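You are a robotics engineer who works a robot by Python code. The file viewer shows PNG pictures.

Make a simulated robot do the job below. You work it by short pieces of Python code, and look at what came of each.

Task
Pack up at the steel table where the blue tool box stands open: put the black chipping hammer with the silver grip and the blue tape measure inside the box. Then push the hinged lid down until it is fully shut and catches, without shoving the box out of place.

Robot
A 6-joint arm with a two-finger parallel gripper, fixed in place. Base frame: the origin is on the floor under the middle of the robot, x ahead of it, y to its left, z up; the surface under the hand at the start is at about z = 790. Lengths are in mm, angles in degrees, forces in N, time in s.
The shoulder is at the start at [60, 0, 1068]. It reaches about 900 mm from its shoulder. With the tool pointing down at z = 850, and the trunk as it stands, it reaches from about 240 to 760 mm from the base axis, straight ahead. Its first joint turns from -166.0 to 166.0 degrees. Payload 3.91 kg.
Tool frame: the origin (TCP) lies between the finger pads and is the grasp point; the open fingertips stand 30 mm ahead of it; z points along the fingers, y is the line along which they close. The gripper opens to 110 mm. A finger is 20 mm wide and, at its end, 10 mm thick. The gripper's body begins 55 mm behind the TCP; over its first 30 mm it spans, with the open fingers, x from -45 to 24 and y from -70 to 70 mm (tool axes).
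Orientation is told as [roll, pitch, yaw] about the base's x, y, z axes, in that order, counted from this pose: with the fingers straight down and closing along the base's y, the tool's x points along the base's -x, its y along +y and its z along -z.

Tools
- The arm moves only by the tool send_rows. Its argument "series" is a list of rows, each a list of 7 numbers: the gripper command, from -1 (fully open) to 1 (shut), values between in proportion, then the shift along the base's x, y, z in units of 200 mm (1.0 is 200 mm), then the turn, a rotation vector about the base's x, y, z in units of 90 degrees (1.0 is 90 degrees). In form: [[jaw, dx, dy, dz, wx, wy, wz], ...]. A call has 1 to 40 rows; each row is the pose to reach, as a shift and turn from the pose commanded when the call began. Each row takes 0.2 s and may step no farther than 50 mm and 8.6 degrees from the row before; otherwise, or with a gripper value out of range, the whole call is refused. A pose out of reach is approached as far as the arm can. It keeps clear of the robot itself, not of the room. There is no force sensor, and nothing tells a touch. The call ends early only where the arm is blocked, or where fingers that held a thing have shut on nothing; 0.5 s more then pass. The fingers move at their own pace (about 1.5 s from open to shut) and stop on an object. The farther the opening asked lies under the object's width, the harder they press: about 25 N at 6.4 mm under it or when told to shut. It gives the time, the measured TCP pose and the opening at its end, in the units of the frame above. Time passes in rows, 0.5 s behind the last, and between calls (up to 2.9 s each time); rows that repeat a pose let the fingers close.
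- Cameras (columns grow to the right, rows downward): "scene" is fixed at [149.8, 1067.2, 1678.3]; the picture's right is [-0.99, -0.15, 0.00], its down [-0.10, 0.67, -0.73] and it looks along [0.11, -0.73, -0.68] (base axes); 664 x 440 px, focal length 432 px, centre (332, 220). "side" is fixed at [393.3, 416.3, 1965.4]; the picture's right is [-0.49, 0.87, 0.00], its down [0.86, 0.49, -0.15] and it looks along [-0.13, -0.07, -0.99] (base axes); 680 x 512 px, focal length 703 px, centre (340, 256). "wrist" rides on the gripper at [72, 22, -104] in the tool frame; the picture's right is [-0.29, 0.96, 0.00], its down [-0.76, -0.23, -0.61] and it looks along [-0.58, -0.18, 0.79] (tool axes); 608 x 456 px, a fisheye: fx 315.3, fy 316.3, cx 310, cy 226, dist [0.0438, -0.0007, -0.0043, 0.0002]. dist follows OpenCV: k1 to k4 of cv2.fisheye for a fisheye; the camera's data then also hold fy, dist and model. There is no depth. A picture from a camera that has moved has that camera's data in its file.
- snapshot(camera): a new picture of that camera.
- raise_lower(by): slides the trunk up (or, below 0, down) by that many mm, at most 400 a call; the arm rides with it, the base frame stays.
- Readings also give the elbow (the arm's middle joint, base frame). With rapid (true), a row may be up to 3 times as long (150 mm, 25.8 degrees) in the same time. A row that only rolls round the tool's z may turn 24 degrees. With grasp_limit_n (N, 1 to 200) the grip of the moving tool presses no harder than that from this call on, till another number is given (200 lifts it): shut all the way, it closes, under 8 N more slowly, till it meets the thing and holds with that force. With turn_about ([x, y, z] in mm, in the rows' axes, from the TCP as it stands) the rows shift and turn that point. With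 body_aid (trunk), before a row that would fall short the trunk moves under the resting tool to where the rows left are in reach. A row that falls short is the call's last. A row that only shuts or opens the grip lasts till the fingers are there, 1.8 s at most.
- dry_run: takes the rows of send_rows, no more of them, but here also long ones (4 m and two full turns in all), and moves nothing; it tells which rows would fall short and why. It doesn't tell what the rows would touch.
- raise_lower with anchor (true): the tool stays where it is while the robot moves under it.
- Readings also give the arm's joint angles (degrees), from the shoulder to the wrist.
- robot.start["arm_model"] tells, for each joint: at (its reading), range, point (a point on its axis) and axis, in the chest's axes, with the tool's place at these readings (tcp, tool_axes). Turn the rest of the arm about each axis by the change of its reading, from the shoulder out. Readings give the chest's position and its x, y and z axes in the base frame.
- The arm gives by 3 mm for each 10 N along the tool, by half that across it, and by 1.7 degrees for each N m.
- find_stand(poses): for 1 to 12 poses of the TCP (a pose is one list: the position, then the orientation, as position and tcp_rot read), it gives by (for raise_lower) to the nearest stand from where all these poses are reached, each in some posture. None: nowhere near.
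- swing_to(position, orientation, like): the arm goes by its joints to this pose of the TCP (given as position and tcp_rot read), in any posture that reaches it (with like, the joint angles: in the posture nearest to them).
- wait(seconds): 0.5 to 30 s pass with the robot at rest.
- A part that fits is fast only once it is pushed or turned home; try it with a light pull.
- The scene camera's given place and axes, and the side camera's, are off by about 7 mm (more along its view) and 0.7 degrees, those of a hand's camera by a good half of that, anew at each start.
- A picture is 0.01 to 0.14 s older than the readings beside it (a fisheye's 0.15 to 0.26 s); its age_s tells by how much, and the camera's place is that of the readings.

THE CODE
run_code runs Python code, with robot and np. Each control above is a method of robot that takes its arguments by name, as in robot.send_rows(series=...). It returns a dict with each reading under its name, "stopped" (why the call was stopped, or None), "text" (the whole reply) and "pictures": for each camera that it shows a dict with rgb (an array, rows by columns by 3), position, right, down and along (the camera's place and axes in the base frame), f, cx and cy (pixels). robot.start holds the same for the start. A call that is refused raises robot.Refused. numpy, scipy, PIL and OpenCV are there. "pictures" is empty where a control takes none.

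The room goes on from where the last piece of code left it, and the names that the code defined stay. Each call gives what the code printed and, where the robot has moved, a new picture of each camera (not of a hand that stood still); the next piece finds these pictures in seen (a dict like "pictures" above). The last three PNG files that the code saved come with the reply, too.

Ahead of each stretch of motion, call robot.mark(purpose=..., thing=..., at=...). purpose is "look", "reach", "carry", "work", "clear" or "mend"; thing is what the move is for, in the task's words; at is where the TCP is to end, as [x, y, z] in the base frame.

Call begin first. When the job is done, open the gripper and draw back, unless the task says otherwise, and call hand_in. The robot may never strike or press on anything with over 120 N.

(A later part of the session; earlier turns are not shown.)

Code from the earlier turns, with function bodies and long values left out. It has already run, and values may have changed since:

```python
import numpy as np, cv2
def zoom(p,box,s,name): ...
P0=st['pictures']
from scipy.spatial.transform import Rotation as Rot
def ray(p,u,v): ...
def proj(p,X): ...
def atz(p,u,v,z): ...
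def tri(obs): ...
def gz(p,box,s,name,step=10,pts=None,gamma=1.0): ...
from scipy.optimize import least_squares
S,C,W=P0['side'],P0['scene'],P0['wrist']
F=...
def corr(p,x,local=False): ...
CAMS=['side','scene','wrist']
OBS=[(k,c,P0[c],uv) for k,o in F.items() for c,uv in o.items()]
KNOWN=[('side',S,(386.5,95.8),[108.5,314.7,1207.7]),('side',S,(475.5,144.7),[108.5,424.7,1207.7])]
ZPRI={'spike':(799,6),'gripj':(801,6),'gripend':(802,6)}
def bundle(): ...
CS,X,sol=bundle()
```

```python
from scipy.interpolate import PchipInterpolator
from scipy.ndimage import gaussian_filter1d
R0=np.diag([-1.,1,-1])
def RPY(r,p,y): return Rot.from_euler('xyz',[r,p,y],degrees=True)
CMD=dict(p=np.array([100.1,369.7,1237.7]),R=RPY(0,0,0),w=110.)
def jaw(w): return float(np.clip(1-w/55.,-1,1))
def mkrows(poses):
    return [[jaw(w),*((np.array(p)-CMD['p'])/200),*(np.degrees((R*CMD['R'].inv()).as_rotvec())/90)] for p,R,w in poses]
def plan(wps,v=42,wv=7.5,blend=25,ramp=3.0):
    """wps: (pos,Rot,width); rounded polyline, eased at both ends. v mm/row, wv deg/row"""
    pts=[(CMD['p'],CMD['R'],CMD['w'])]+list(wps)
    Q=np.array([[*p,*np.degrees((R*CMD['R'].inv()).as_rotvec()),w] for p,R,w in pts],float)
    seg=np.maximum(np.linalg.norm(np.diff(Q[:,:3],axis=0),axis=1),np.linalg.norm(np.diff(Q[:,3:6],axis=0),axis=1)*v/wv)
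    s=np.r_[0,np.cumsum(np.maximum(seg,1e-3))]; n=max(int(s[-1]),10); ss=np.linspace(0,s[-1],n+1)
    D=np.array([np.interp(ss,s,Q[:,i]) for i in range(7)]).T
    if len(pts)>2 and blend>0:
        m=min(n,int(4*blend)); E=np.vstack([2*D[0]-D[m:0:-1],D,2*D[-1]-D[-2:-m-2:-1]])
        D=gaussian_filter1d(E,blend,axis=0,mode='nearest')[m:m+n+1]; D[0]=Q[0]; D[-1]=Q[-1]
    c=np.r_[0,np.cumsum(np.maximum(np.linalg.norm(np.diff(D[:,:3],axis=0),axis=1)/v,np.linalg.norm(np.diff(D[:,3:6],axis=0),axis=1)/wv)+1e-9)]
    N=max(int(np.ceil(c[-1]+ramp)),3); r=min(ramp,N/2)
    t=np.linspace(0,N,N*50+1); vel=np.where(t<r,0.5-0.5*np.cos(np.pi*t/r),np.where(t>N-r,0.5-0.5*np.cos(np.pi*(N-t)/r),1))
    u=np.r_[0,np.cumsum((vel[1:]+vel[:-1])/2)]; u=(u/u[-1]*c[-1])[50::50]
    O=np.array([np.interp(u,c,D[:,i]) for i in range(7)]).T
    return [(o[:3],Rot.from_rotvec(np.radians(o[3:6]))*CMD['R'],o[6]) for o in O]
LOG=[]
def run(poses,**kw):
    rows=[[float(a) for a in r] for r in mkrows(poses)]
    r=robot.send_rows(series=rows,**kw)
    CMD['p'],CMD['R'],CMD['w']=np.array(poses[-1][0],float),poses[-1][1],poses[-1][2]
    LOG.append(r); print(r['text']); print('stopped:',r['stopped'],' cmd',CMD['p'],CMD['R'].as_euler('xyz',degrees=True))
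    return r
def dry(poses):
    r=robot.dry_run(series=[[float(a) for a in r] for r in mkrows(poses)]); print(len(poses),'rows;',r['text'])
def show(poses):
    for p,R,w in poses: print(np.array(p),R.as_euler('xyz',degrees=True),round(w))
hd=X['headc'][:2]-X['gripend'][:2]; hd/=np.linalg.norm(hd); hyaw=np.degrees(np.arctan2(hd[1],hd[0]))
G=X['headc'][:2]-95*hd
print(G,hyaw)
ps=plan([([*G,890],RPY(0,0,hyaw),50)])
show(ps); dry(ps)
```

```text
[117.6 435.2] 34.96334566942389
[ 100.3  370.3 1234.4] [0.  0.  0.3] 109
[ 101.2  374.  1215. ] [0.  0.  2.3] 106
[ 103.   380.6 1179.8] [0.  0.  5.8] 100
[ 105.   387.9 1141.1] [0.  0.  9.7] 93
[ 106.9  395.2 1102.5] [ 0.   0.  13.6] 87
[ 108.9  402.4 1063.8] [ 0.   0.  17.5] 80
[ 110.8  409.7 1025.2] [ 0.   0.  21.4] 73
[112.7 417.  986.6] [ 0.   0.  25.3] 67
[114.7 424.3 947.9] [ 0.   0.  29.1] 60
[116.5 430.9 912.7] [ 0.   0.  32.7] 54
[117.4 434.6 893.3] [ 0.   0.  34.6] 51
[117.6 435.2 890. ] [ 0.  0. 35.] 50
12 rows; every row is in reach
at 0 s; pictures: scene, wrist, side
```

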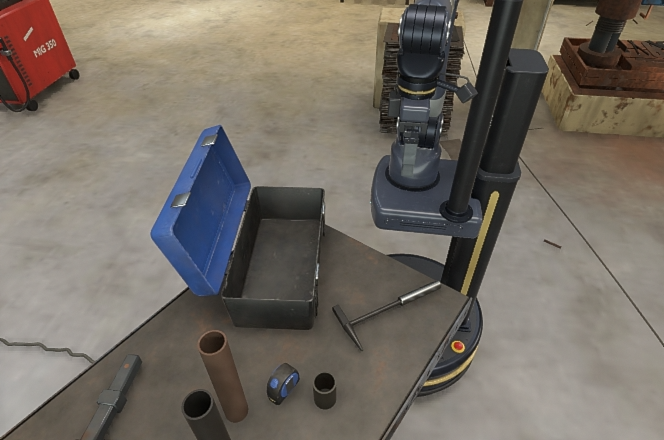

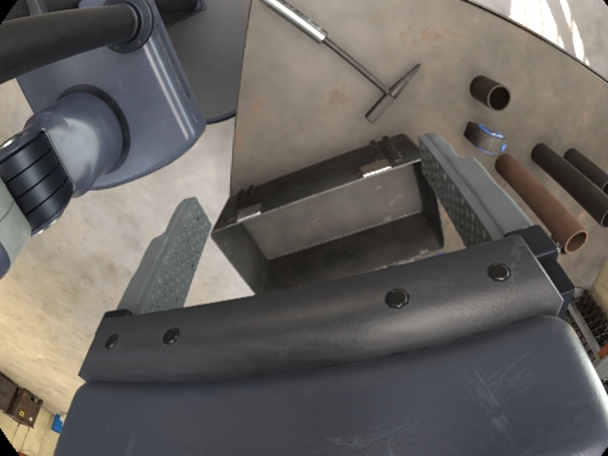

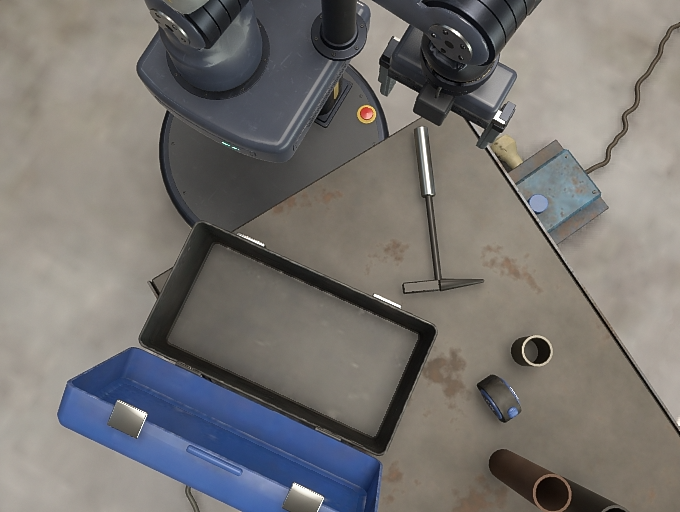

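```python
robot.mark(purpose="reach",thing="black chipping hammer with the silver grip",at=[float(G[0]),float(G[1]),823.])
r=run(ps)
```

```text
time_s: 3.6
position: [118.3, 433.9, 890.9]
tcp_rot: [-0.1, -0.1, 34.9]
grip_width: 51.2
joint angles: [-82.4, 42.3, 0.0, 93.4, -0.2, 44.2, 47.7]
elbow: [86.7, 221.6, 1357.5]
joints allow a turn about the tool's z of: [120.0, -220.0]
trunk travel left (down, up): [-508.0, 82.0]
chest position: [0.0, 1.8, 1068.8]
chest axes: [[1.0, 0.0, 0.0001], [0.0, 1.0, -0.0015], [-0.0001, 0.0015, 1.0]]
stopped: None  cmd [117.6 435.2 890. ] [ 0.  0. 35.]
at 4 s; pictures: scene, wrist, side
```

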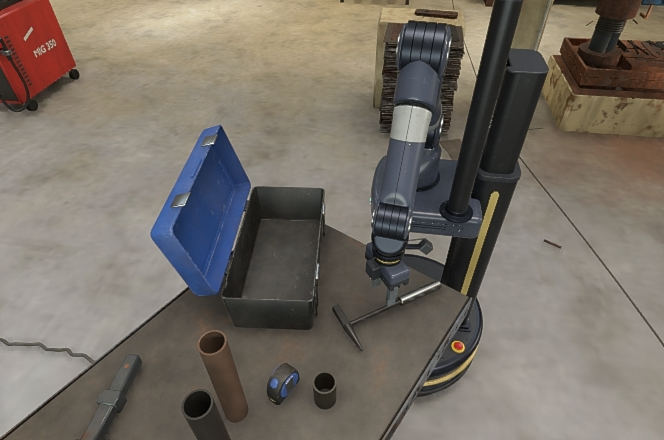

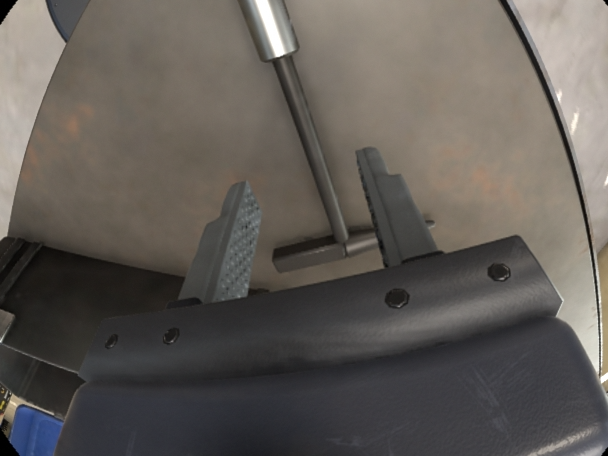

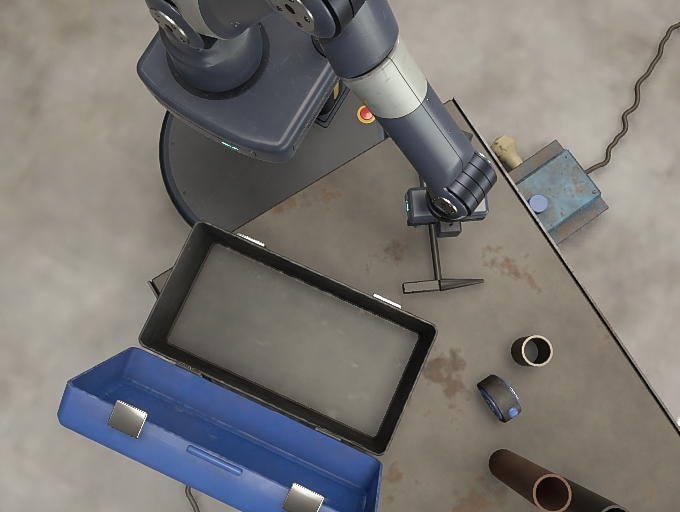

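```python
P1=dict(seen)
W1=P1['wrist']
def toolpt(r,t):
    return np.array(r['position'])+RPY(*r['tcp_rot']).as_matrix()@R0@np.array(t,float)
r1=r
tips=[toolpt(r,[a,s*b,30]) for s in(-1,1) for a in(-10,10) for b in (25.6,35.6)]
gz(corr(W1,CS['wrist']),(210,20,460,290),5,'a.png',10,pts=[X[k] for k in('spike','headc','gripj','chisel')]+tips+[[*G,801]],gamma=0.7)
gz(corr(P1['scene'],CS['scene']),(320,190,460,360),8,'b.png',10,pts=tips,gamma=0.7)
gz(corr(P1['side'],CS['side']),(390,130,520,300),8,'c.png',10,pts=[toolpt(r,[a,b,z]) for a in(-45,24) for b in(-70,70) for z in (-55,-85)],gamma=0.7)
```

```text
at 4 s; pictures: a.png, b.png, c.png
```

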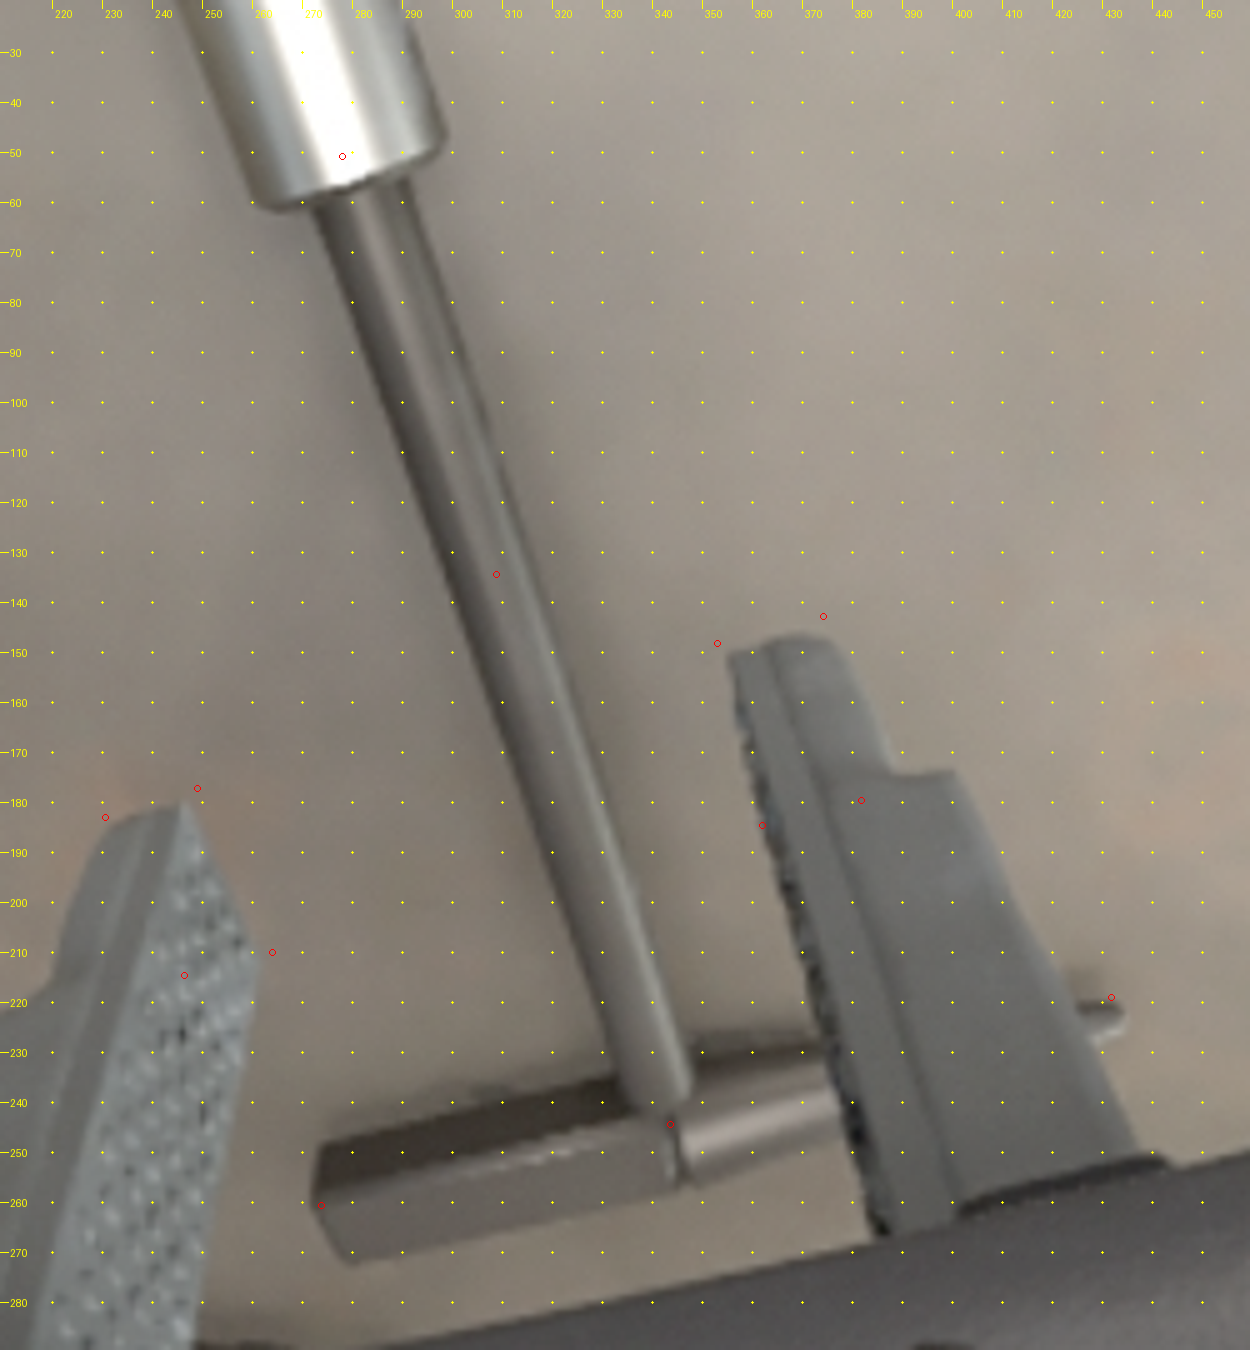

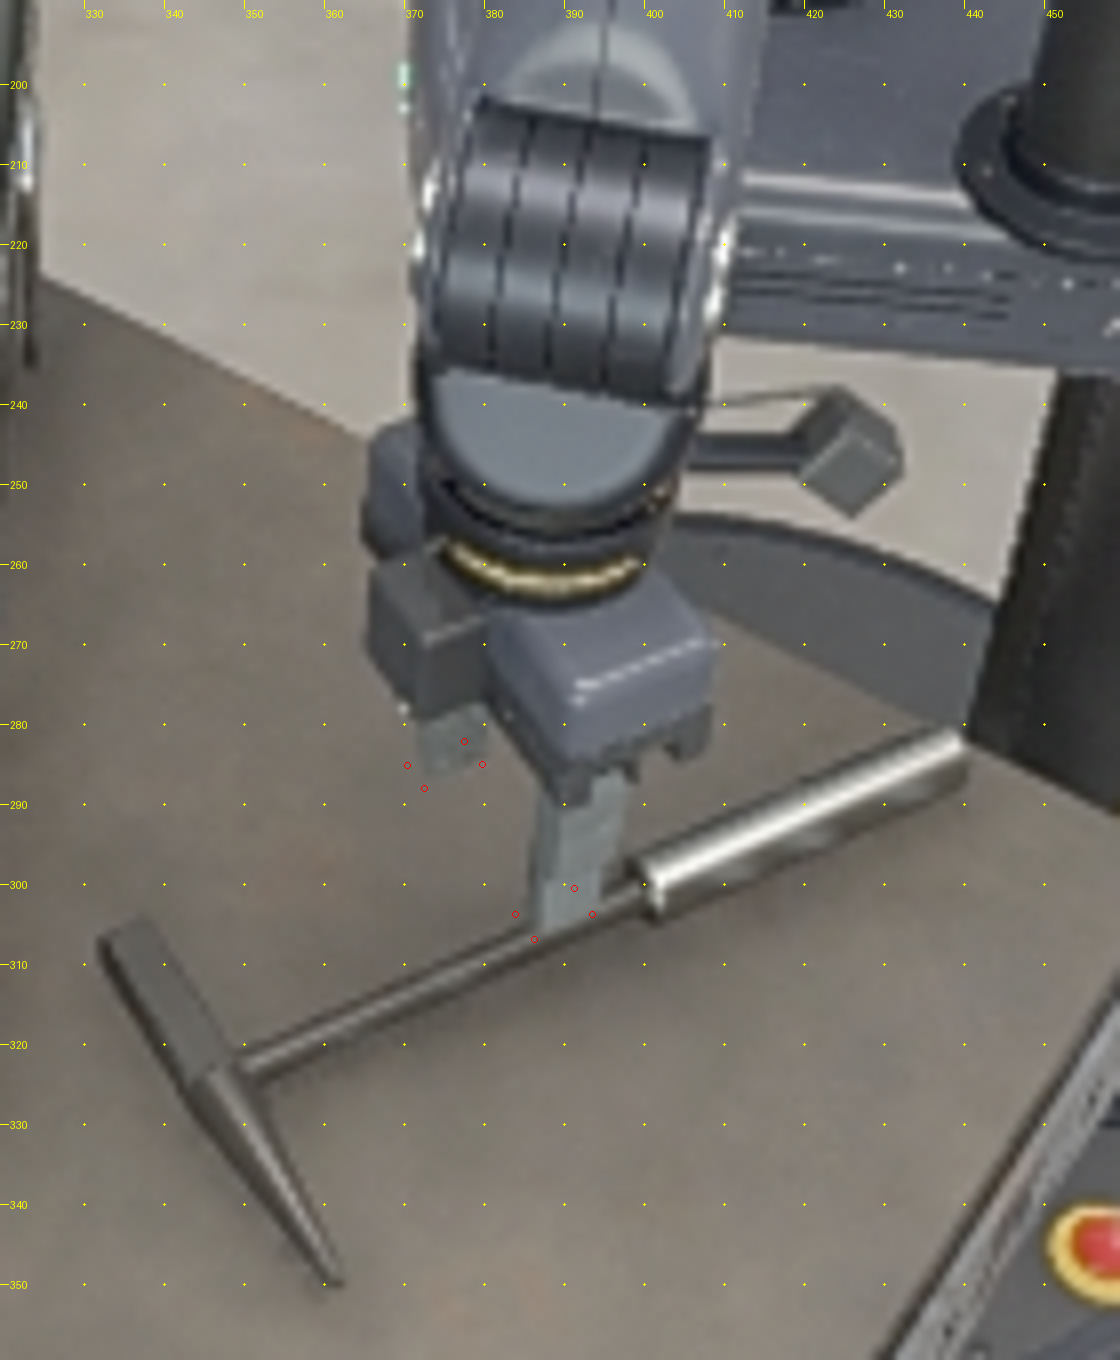

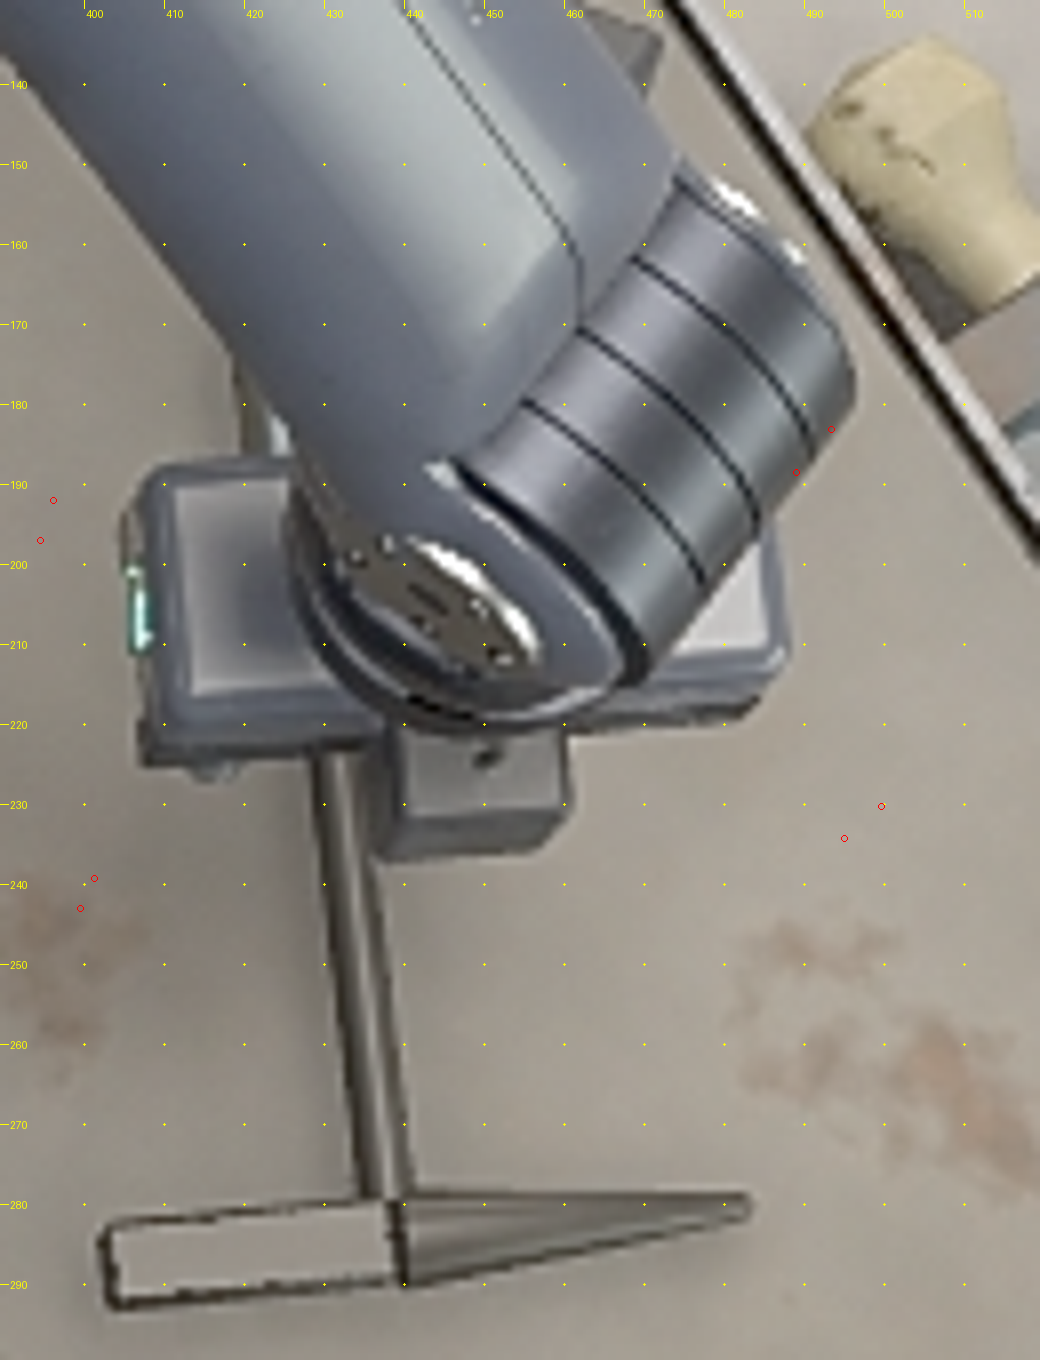

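```python
OBS+=[('spike','wrist',W1,(433.5,223)),('headc','wrist',W1,(344,247.5)),('gripj','wrist',W1,(280,55)),('chisel','wrist',W1,(274.5,264.5))]
KNOWN+=[('wrist',W1,(246.5,179.5),toolpt(r1,[10,-26.2,30])),('wrist',W1,(354.8,150),toolpt(r1,[10,26.2,30])),('wrist',W1,(261.5,212),toolpt(r1,[-10,-26.2,30])),
 ('scene',C,(390.5,304.3),toolpt(r1,[0,35.6,30]))]
ZPRI={'spike':(799,10)}
CS,X,sol=bundle()
for c in CS: print(c,CS[c][:3],np.round(CS[c][3:],2).tolist())
for k in X: print(k,X[k])
print(np.sqrt(np.mean(sol.fun[:2*len(OBS)]**2))*.8)
Wc=corr(W1,CS['wrist'])
z=X['gripj'][2]
print('grip dia',np.linalg.norm(atz(Wc,260.5,59,z)-atz(Wc,299,46,z)),'shaft',np.linalg.norm(atz(Wc,271.5,61,z)-atz(Wc,291.5,55,z)))
for uv in [(281.5,58),(308.5,135),(339,232)]: print(atz(Wc,*uv,801))
```

```text
side [-0.9 -0.2 12.9] [0.15, 0.04, -0.2]
scene [ 2.7  2.5 -6.4] [-0.02, 0.31, 0.35]
wrist [ 0.8 -0.3  2.8] [-0.2, 0.43, 0.21]
A [308.2 124.7 914.5]
B [271.7 510.5 911.2]
Cb [460.6 520.4 797.4]
Cc [470.8 530.5 911.1]
D [506.9 141.1 912.4]
Db [497.6 149.  796. ]
bpipe [ 396.4  719.4 1049.6]
button [320.8 679.1 852.2]
c1a [275.7 406.7 913.2]
c1b [271.8 450.1 914.8]
c2a [296.9 183.6 912.5]
c2b [292.  228.7 914.8]
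chisel [230.  442.4 806.1]
gripend [-26.4 335.5 804.4]
gripj [ 73.2 404.3 805.6]
headc [196.  490.9 804.9]
l1a [ 530.1  433.6 1124.5]
l1b [ 527.4  471.2 1121.9]
l2a [ 551.9  210.2 1123.3]
l2b [ 548.7  247.7 1119.1]
l2c [ 579.2  251.2 1113.1]
lidc [ 565.6  145.4 1109.7]
lidtopc [ 612.1  155.9 1097.3]
rib1 [ 558.7  307.9 1115.2]
rib2 [ 552.4  375.7 1117.1]
spike [153.1 551.4 802. ]
spipe [220.  667.3 857.5]
0.2614438405315804
grip dia 22.92288331472006 shaft 11.831928757712294
[ 75.3 405.6 801. ]
[117.1 435.5 801. ]
[185.3 482.6 801. ]
at 4 s; pictures: none, as the robot has not moved
```

```python
Rg=RPY(0,0,hyaw)
pg=np.array([117.0,435.8,824.0])
ps=plan([(pg,Rg,44)],v=25,ramp=2)
ps+=[(pg,Rg,0)]*2
r=run(ps)
```

```text
time_s: 6.2
position: [116.9, 436.0, 823.6]
tcp_rot: [0.1, -0.2, 34.7]
grip_width: 11.5
joint angles: [-82.5, 51.0, 0.0, 93.2, -0.1, 35.5, 47.8]
elbow: [94.2, 260.9, 1323.9]
joints allow a turn about the tool's z of: [120.0, -220.0]
trunk travel left (down, up): [-508.0, 82.0]
chest position: [-0.4, 1.1, 1067.8]
chest axes: [[1.0, 0.0, 0.0002], [0.0, 1.0, -0.0017], [-0.0002, 0.0017, 1.0]]
stopped: None  cmd [117.  435.8 824. ] [ 0.  0. 35.]
at 6 s; pictures: scene, wrist, side
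```

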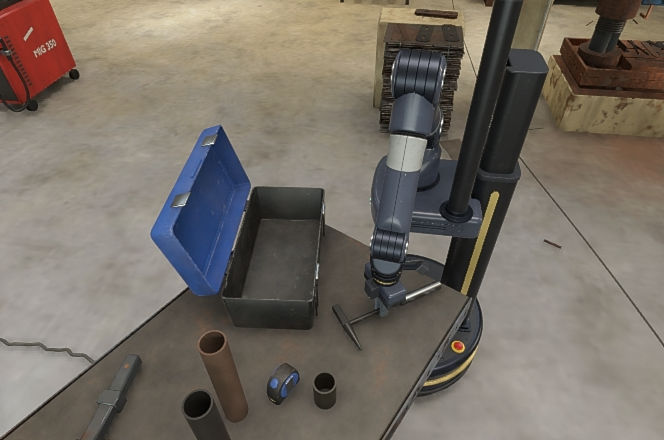

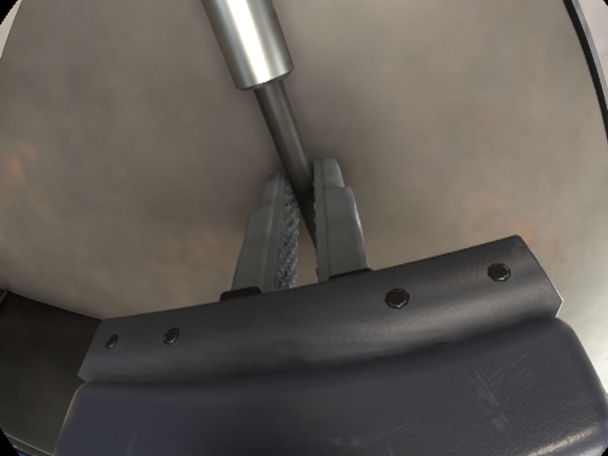

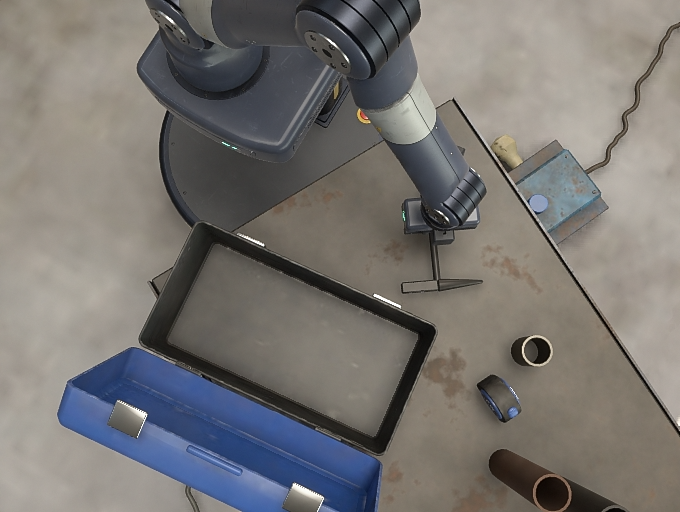

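```python
P2=dict(seen); r2=r
BC=np.mean([X[k][:2] for k in('A','B','Cc','D')],axis=0)
es=(X['B']-X['A']+X['Cc']-X['D'])[:2]; es/=np.linalg.norm(es); et=np.array([es[1],-es[0]])
byaw=np.degrees(np.arctan2(es[1],es[0]))
def bx(s,t,z): return np.array([*(BC+s*es+t*et),z])
def tobox(P): return np.array([(P[:2]-BC)@es,(P[:2]-BC)@et,P[2]])
Sc=corr(S,CS['side'])
print(BC,byaw,[tobox(atz(Sc,*uv,796)) for uv in[(214,240.5),(419.5,333),(375.5,437),(165.5,341.5)]])
pyaw=byaw-13; pd=np.array([np.cos(np.radians(pyaw)),np.sin(np.radians(pyaw)),0])
pp=bx(140,15,829)-96*pd; print(pp,tobox(pp))
robot.mark(purpose="carry",thing="black chipping hammer with the silver grip",at=[float(a) for a in pp])
r=run(plan([([120,434,925],RPY(0,0,hyaw+3),0)],v=32,ramp=2.5))
```

```text
[389.4 326.7] 95.34646694269175 [array([-188.4,  -92.1,  796. ]), array([185.2, -92. , 796. ]), array([186.5,  89.1, 796. ]), array([-187.4,   91.3,  796. ])]
[378.5 372.4 829. ] [ 46.5  -6.6 829. ]
time_s: 7.7
position: [119.6, 432.1, 925.9]
tcp_rot: [0.2, 0.0, 37.9]
grip_width: 11.5
joint angles: [-82.0, 37.9, 0.0, 92.9, 0.2, 49.2, 43.9]
elbow: [86.8, 200.3, 1374.2]
joints allow a turn about the tool's z of: [120.0, -210.0]
trunk travel left (down, up): [-508.0, 82.0]
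chest position: [-0.3, 1.1, 1067.8]
chest axes: [[1.0, 0.0, 0.0001], [0.0, 1.0, -0.0017], [-0.0001, 0.0017, 1.0]]
stopped: None  cmd [120. 434. 925.] [ 0.  0. 38.]
at 8 s; pictures: scene, wrist, side
```

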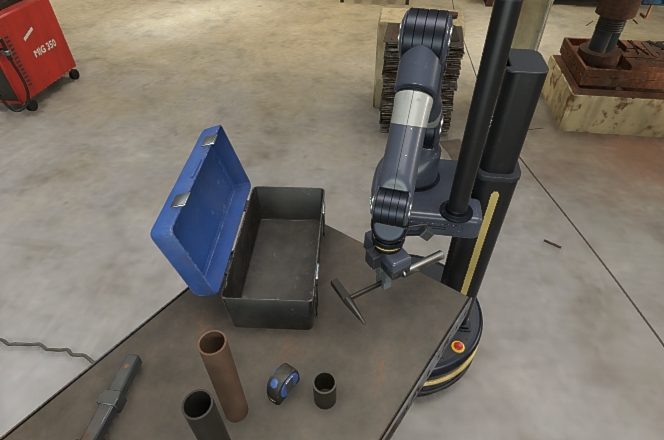

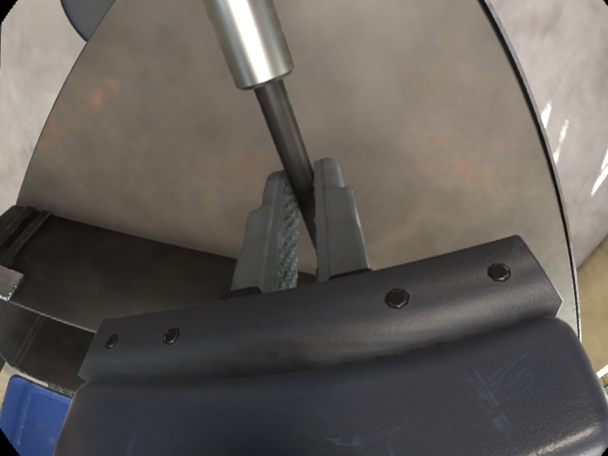

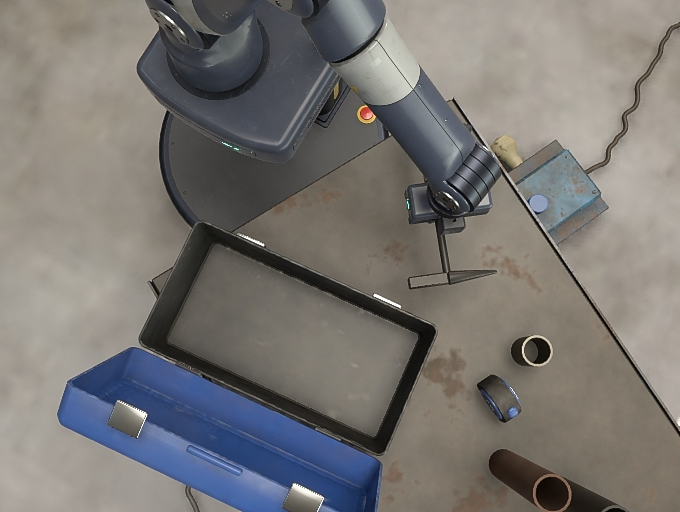

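```python
Rp=RPY(0,0,pyaw)
ps=plan([([135,431,995],RPY(0,0,hyaw+8),0),([pp[0],pp[1],995],Rp,0),([pp[0],pp[1],950],Rp,0)],v=36,blend=20,ramp=2.5)
hp=np.array([[-105,-61,33],[-87,-61,33],[-96,75,33],[177,12,33],[177,-12,33],[55,12,33],[0,0,33]])
ok=True
for p,R,w in ps:
    Q=np.array([tobox(p+R.as_matrix()@R0@h) for h in hp])
    print(p,'s',Q[:,0].min().round(),Q[:,0].max().round(),'t',Q[:,1].min().round(),Q[:,1].max().round(),'z',Q[:,2].min().round())
    if Q[:,2].min()<935 and Q[:,1].max()>-125 and Q[:,1].min()<-85: ok=False
print(ok)
if ok: r=run(ps)
```

```text
[120.8 433.8 928.9] s 25.0 247.0 t -413.0 -136.0 z 896.0
[125.3 432.9 949.6] s 21.0 246.0 t -406.0 -132.0 z 917.0
[135.2 430.8 980.2] s 11.0 245.0 t -392.0 -123.0 z 947.0
[162.5 424.4 994.3] s -9.0 238.0 t -356.0 -98.0 z 961.0
[194.5 416.7 995. ] s -30.0 229.0 t -315.0 -70.0 z 962.0
[226.4 409.  995. ] s -50.0 219.0 t -272.0 -42.0 z 962.0
[258.3 401.3 995. ] s -69.0 208.0 t -229.0 -16.0 z 962.0
[290.3 393.6 995. ] s -87.0 196.0 t -184.0 10.0 z 962.0
[322.2 385.9 995. ] s -103.0 182.0 t -139.0 35.0 z 962.0
[354.1 378.2 993.9] s -118.0 168.0 t -93.0 59.0 z 961.0
[376.5 372.8 975. ] s -128.0 158.0 t -61.0 75.0 z 942.0
[378.4 372.4 954. ] s -129.0 157.0 t -58.0 76.0 z 921.0
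[378.5 372.4 950. ] s -129.0 157.0 t -58.0 76.0 z 917.0
True
time_s: 11.4
position: [377.4, 371.7, 951.0]
tcp_rot: [0.3, 0.2, 82.5]
grip_width: 11.5
joint angles: [-49.3, 41.6, 0.0, 80.4, 0.1, 58.2, -33.2]
elbow: [202.7, 164.9, 1361.1]
joints allow a turn about the tool's z of: [200.0, -140.0]
trunk travel left (down, up): [-508.0, 82.0]
chest position: [0.4, 1.1, 1068.0]
chest axes: [[1.0, 0.0, -0.0006], [0.0, 1.0, -0.0015], [0.0006, 0.0015, 1.0]]
stopped: None  cmd [378.5 372.4 950. ] [ 0.   0.  82.3]
at 11 s; pictures: scene, wrist, side
```

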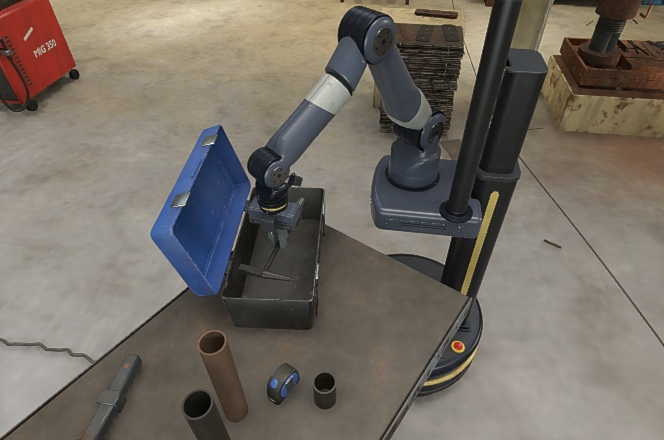

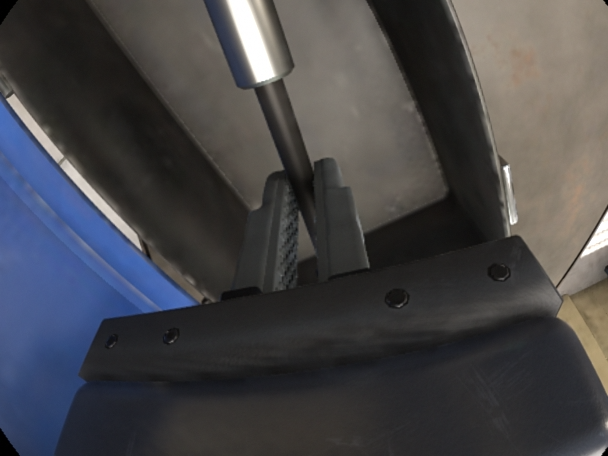

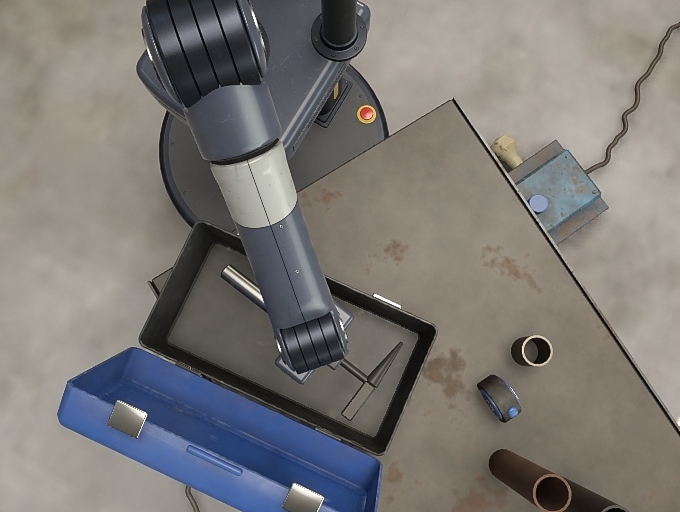

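```python
P3=dict(seen); r3=r
W3=corr(P3['wrist'],CS['wrist'])
gz(W3,(340,40,540,260),6,'a.png',10,pts=[atz(Sc,418.5,334,z) for z in(790,796,802)]+[X['c1a'],X['c1b']],gamma=0.6)
gz(corr(P3['side'],CS['side']),(200,240,450,470),5,'b.png',10,pts=[toolpt(r3,[h[0],h[1],21]) for h in hp],gamma=0.7)
```

```text
at 11 s; pictures: a.png, b.png
```

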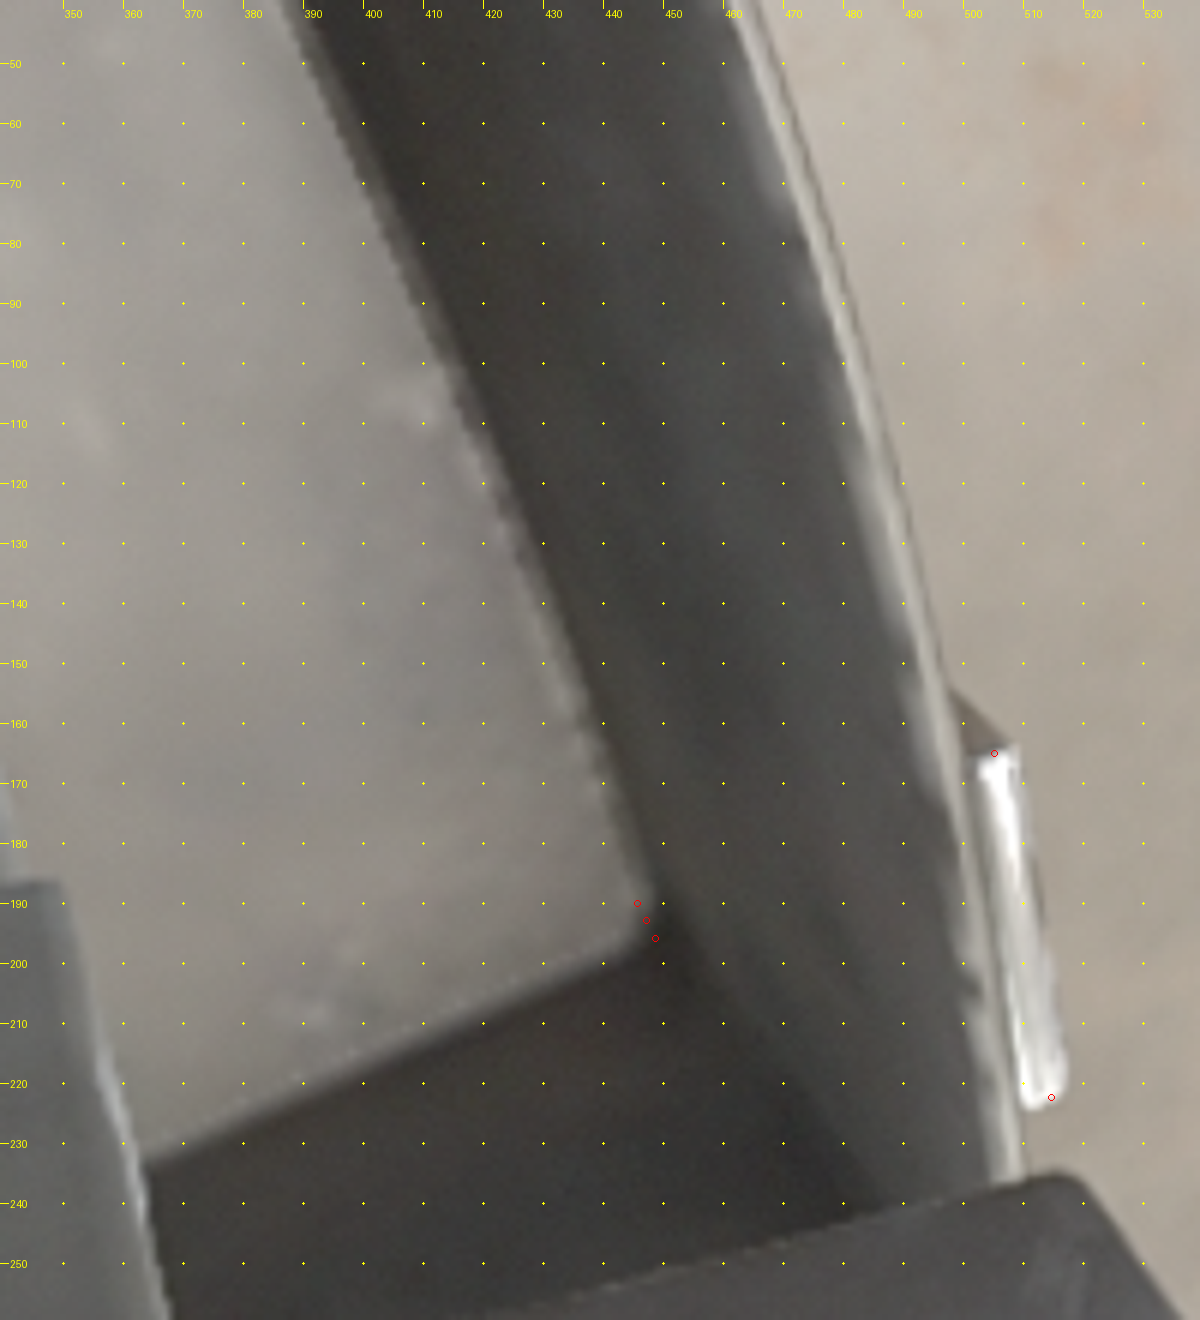

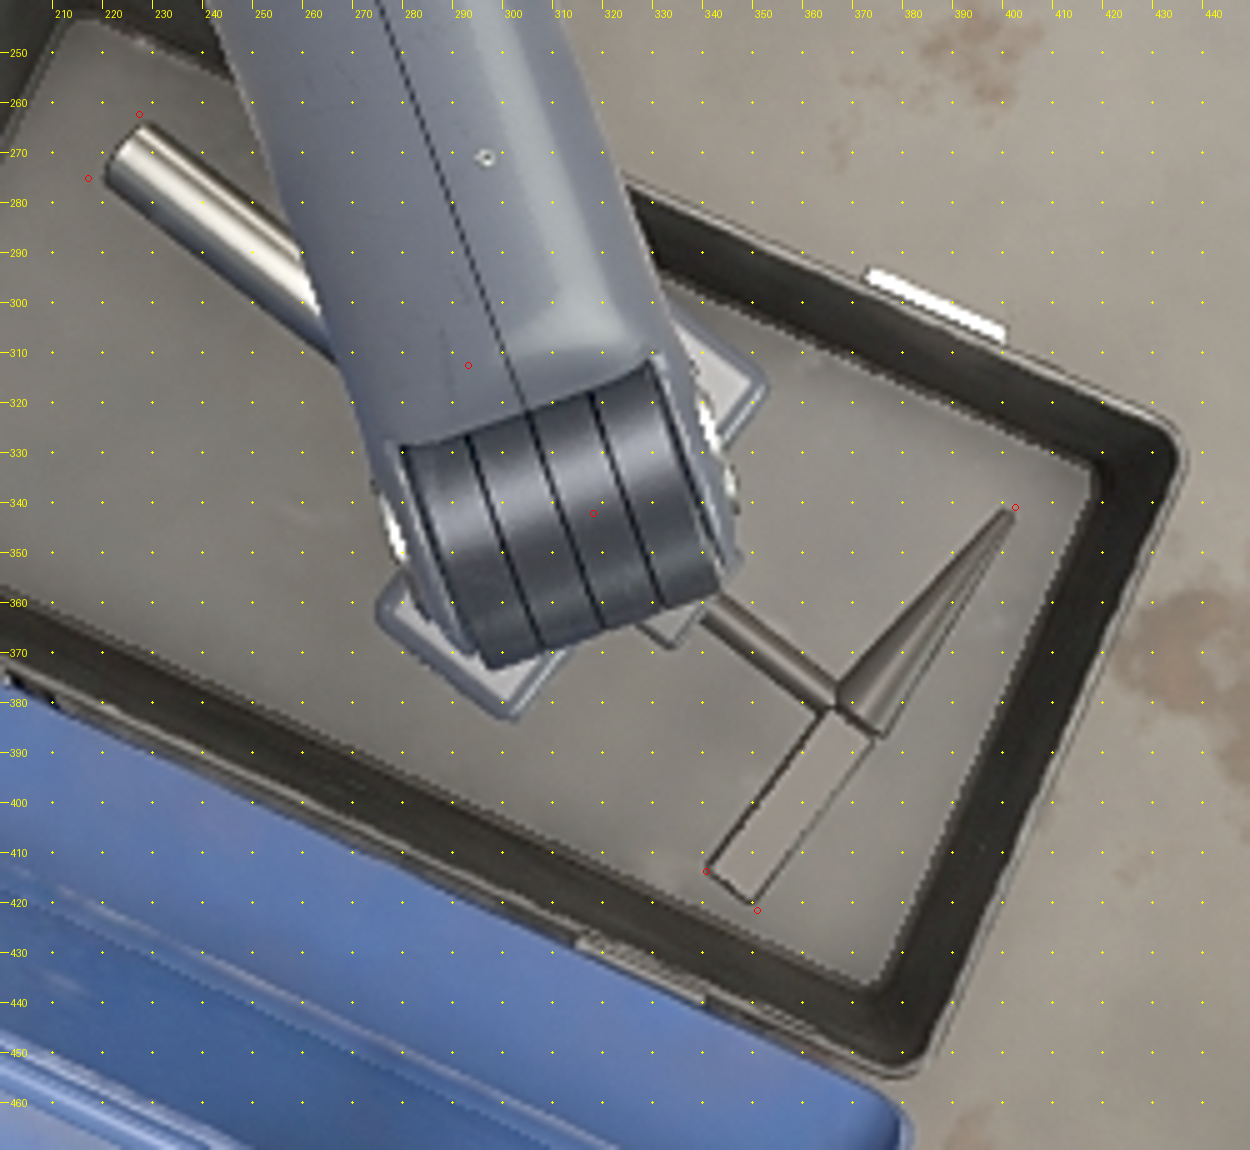

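```python
pp[2]=828
r=run(plan([(pp,Rp,0)],v=28,ramp=2.5))
P4=dict(r['pictures'])
if r['stopped'] is None and abs(r['position'][2]-828)<4:
    robot.mark(purpose="clear",thing="black chipping hammer with the silver grip",at=[float(pp[0]),float(pp[1]),975.])
    r=run([(pp,Rp,42)])
# tape measurements
Cc_=corr(C,CS['scene']); Wc0=corr(W,CS['wrist'])
gz(Sc,(460,360,540,435),12,'a.png',10,gamma=0.6)
gz(Cc_,(255,352,310,412),16,'b.png',10,gamma=0.6)
gz(Wc0,(455,110,515,165),16,'c.png',10,gamma=0.6)
```

```text
time_s: 13.4
position: [378.2, 370.5, 829.9]
tcp_rot: [-0.1, 0.3, 82.4]
grip_width: 11.5
joint angles: [-49.4, 54.9, 0.0, 82.2, -0.3, 43.0, -32.8]
elbow: [241.7, 215.0, 1300.0]
joints allow a turn about the tool's z of: [200.0, -140.0]
trunk travel left (down, up): [-508.0, 82.0]
chest position: [0.5, 1.2, 1068.0]
chest axes: [[1.0, 0.0, -0.0006], [0.0, 1.0, -0.0016], [0.0006, 0.0016, 1.0]]
stopped: None  cmd [378.5 372.4 828. ] [ 0.   0.  82.3]
time_s: 14.3
position: [378.3, 370.7, 829.7]
tcp_rot: [0.1, 0.0, 82.4]
grip_width: 41.5
joint angles: [-49.3, 54.9, 0.0, 82.3, 0.1, 42.8, -33.2]
elbow: [241.7, 215.0, 1300.0]
joints allow a turn about the tool's z of: [200.0, -140.0]
trunk travel left (down, up): [-508.0, 82.0]
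chest position: [0.4, 1.0, 1068.0]
chest axes: [[1.0, 0.0, -0.0006], [0.0, 1.0, -0.0014], [0.0006, 0.0014, 1.0]]
stopped: None  cmd [378.5 372.4 828. ] [ 0.   0.  82.3]
at 14 s; pictures: scene, wrist, side, a.png, b.png, c.png
```

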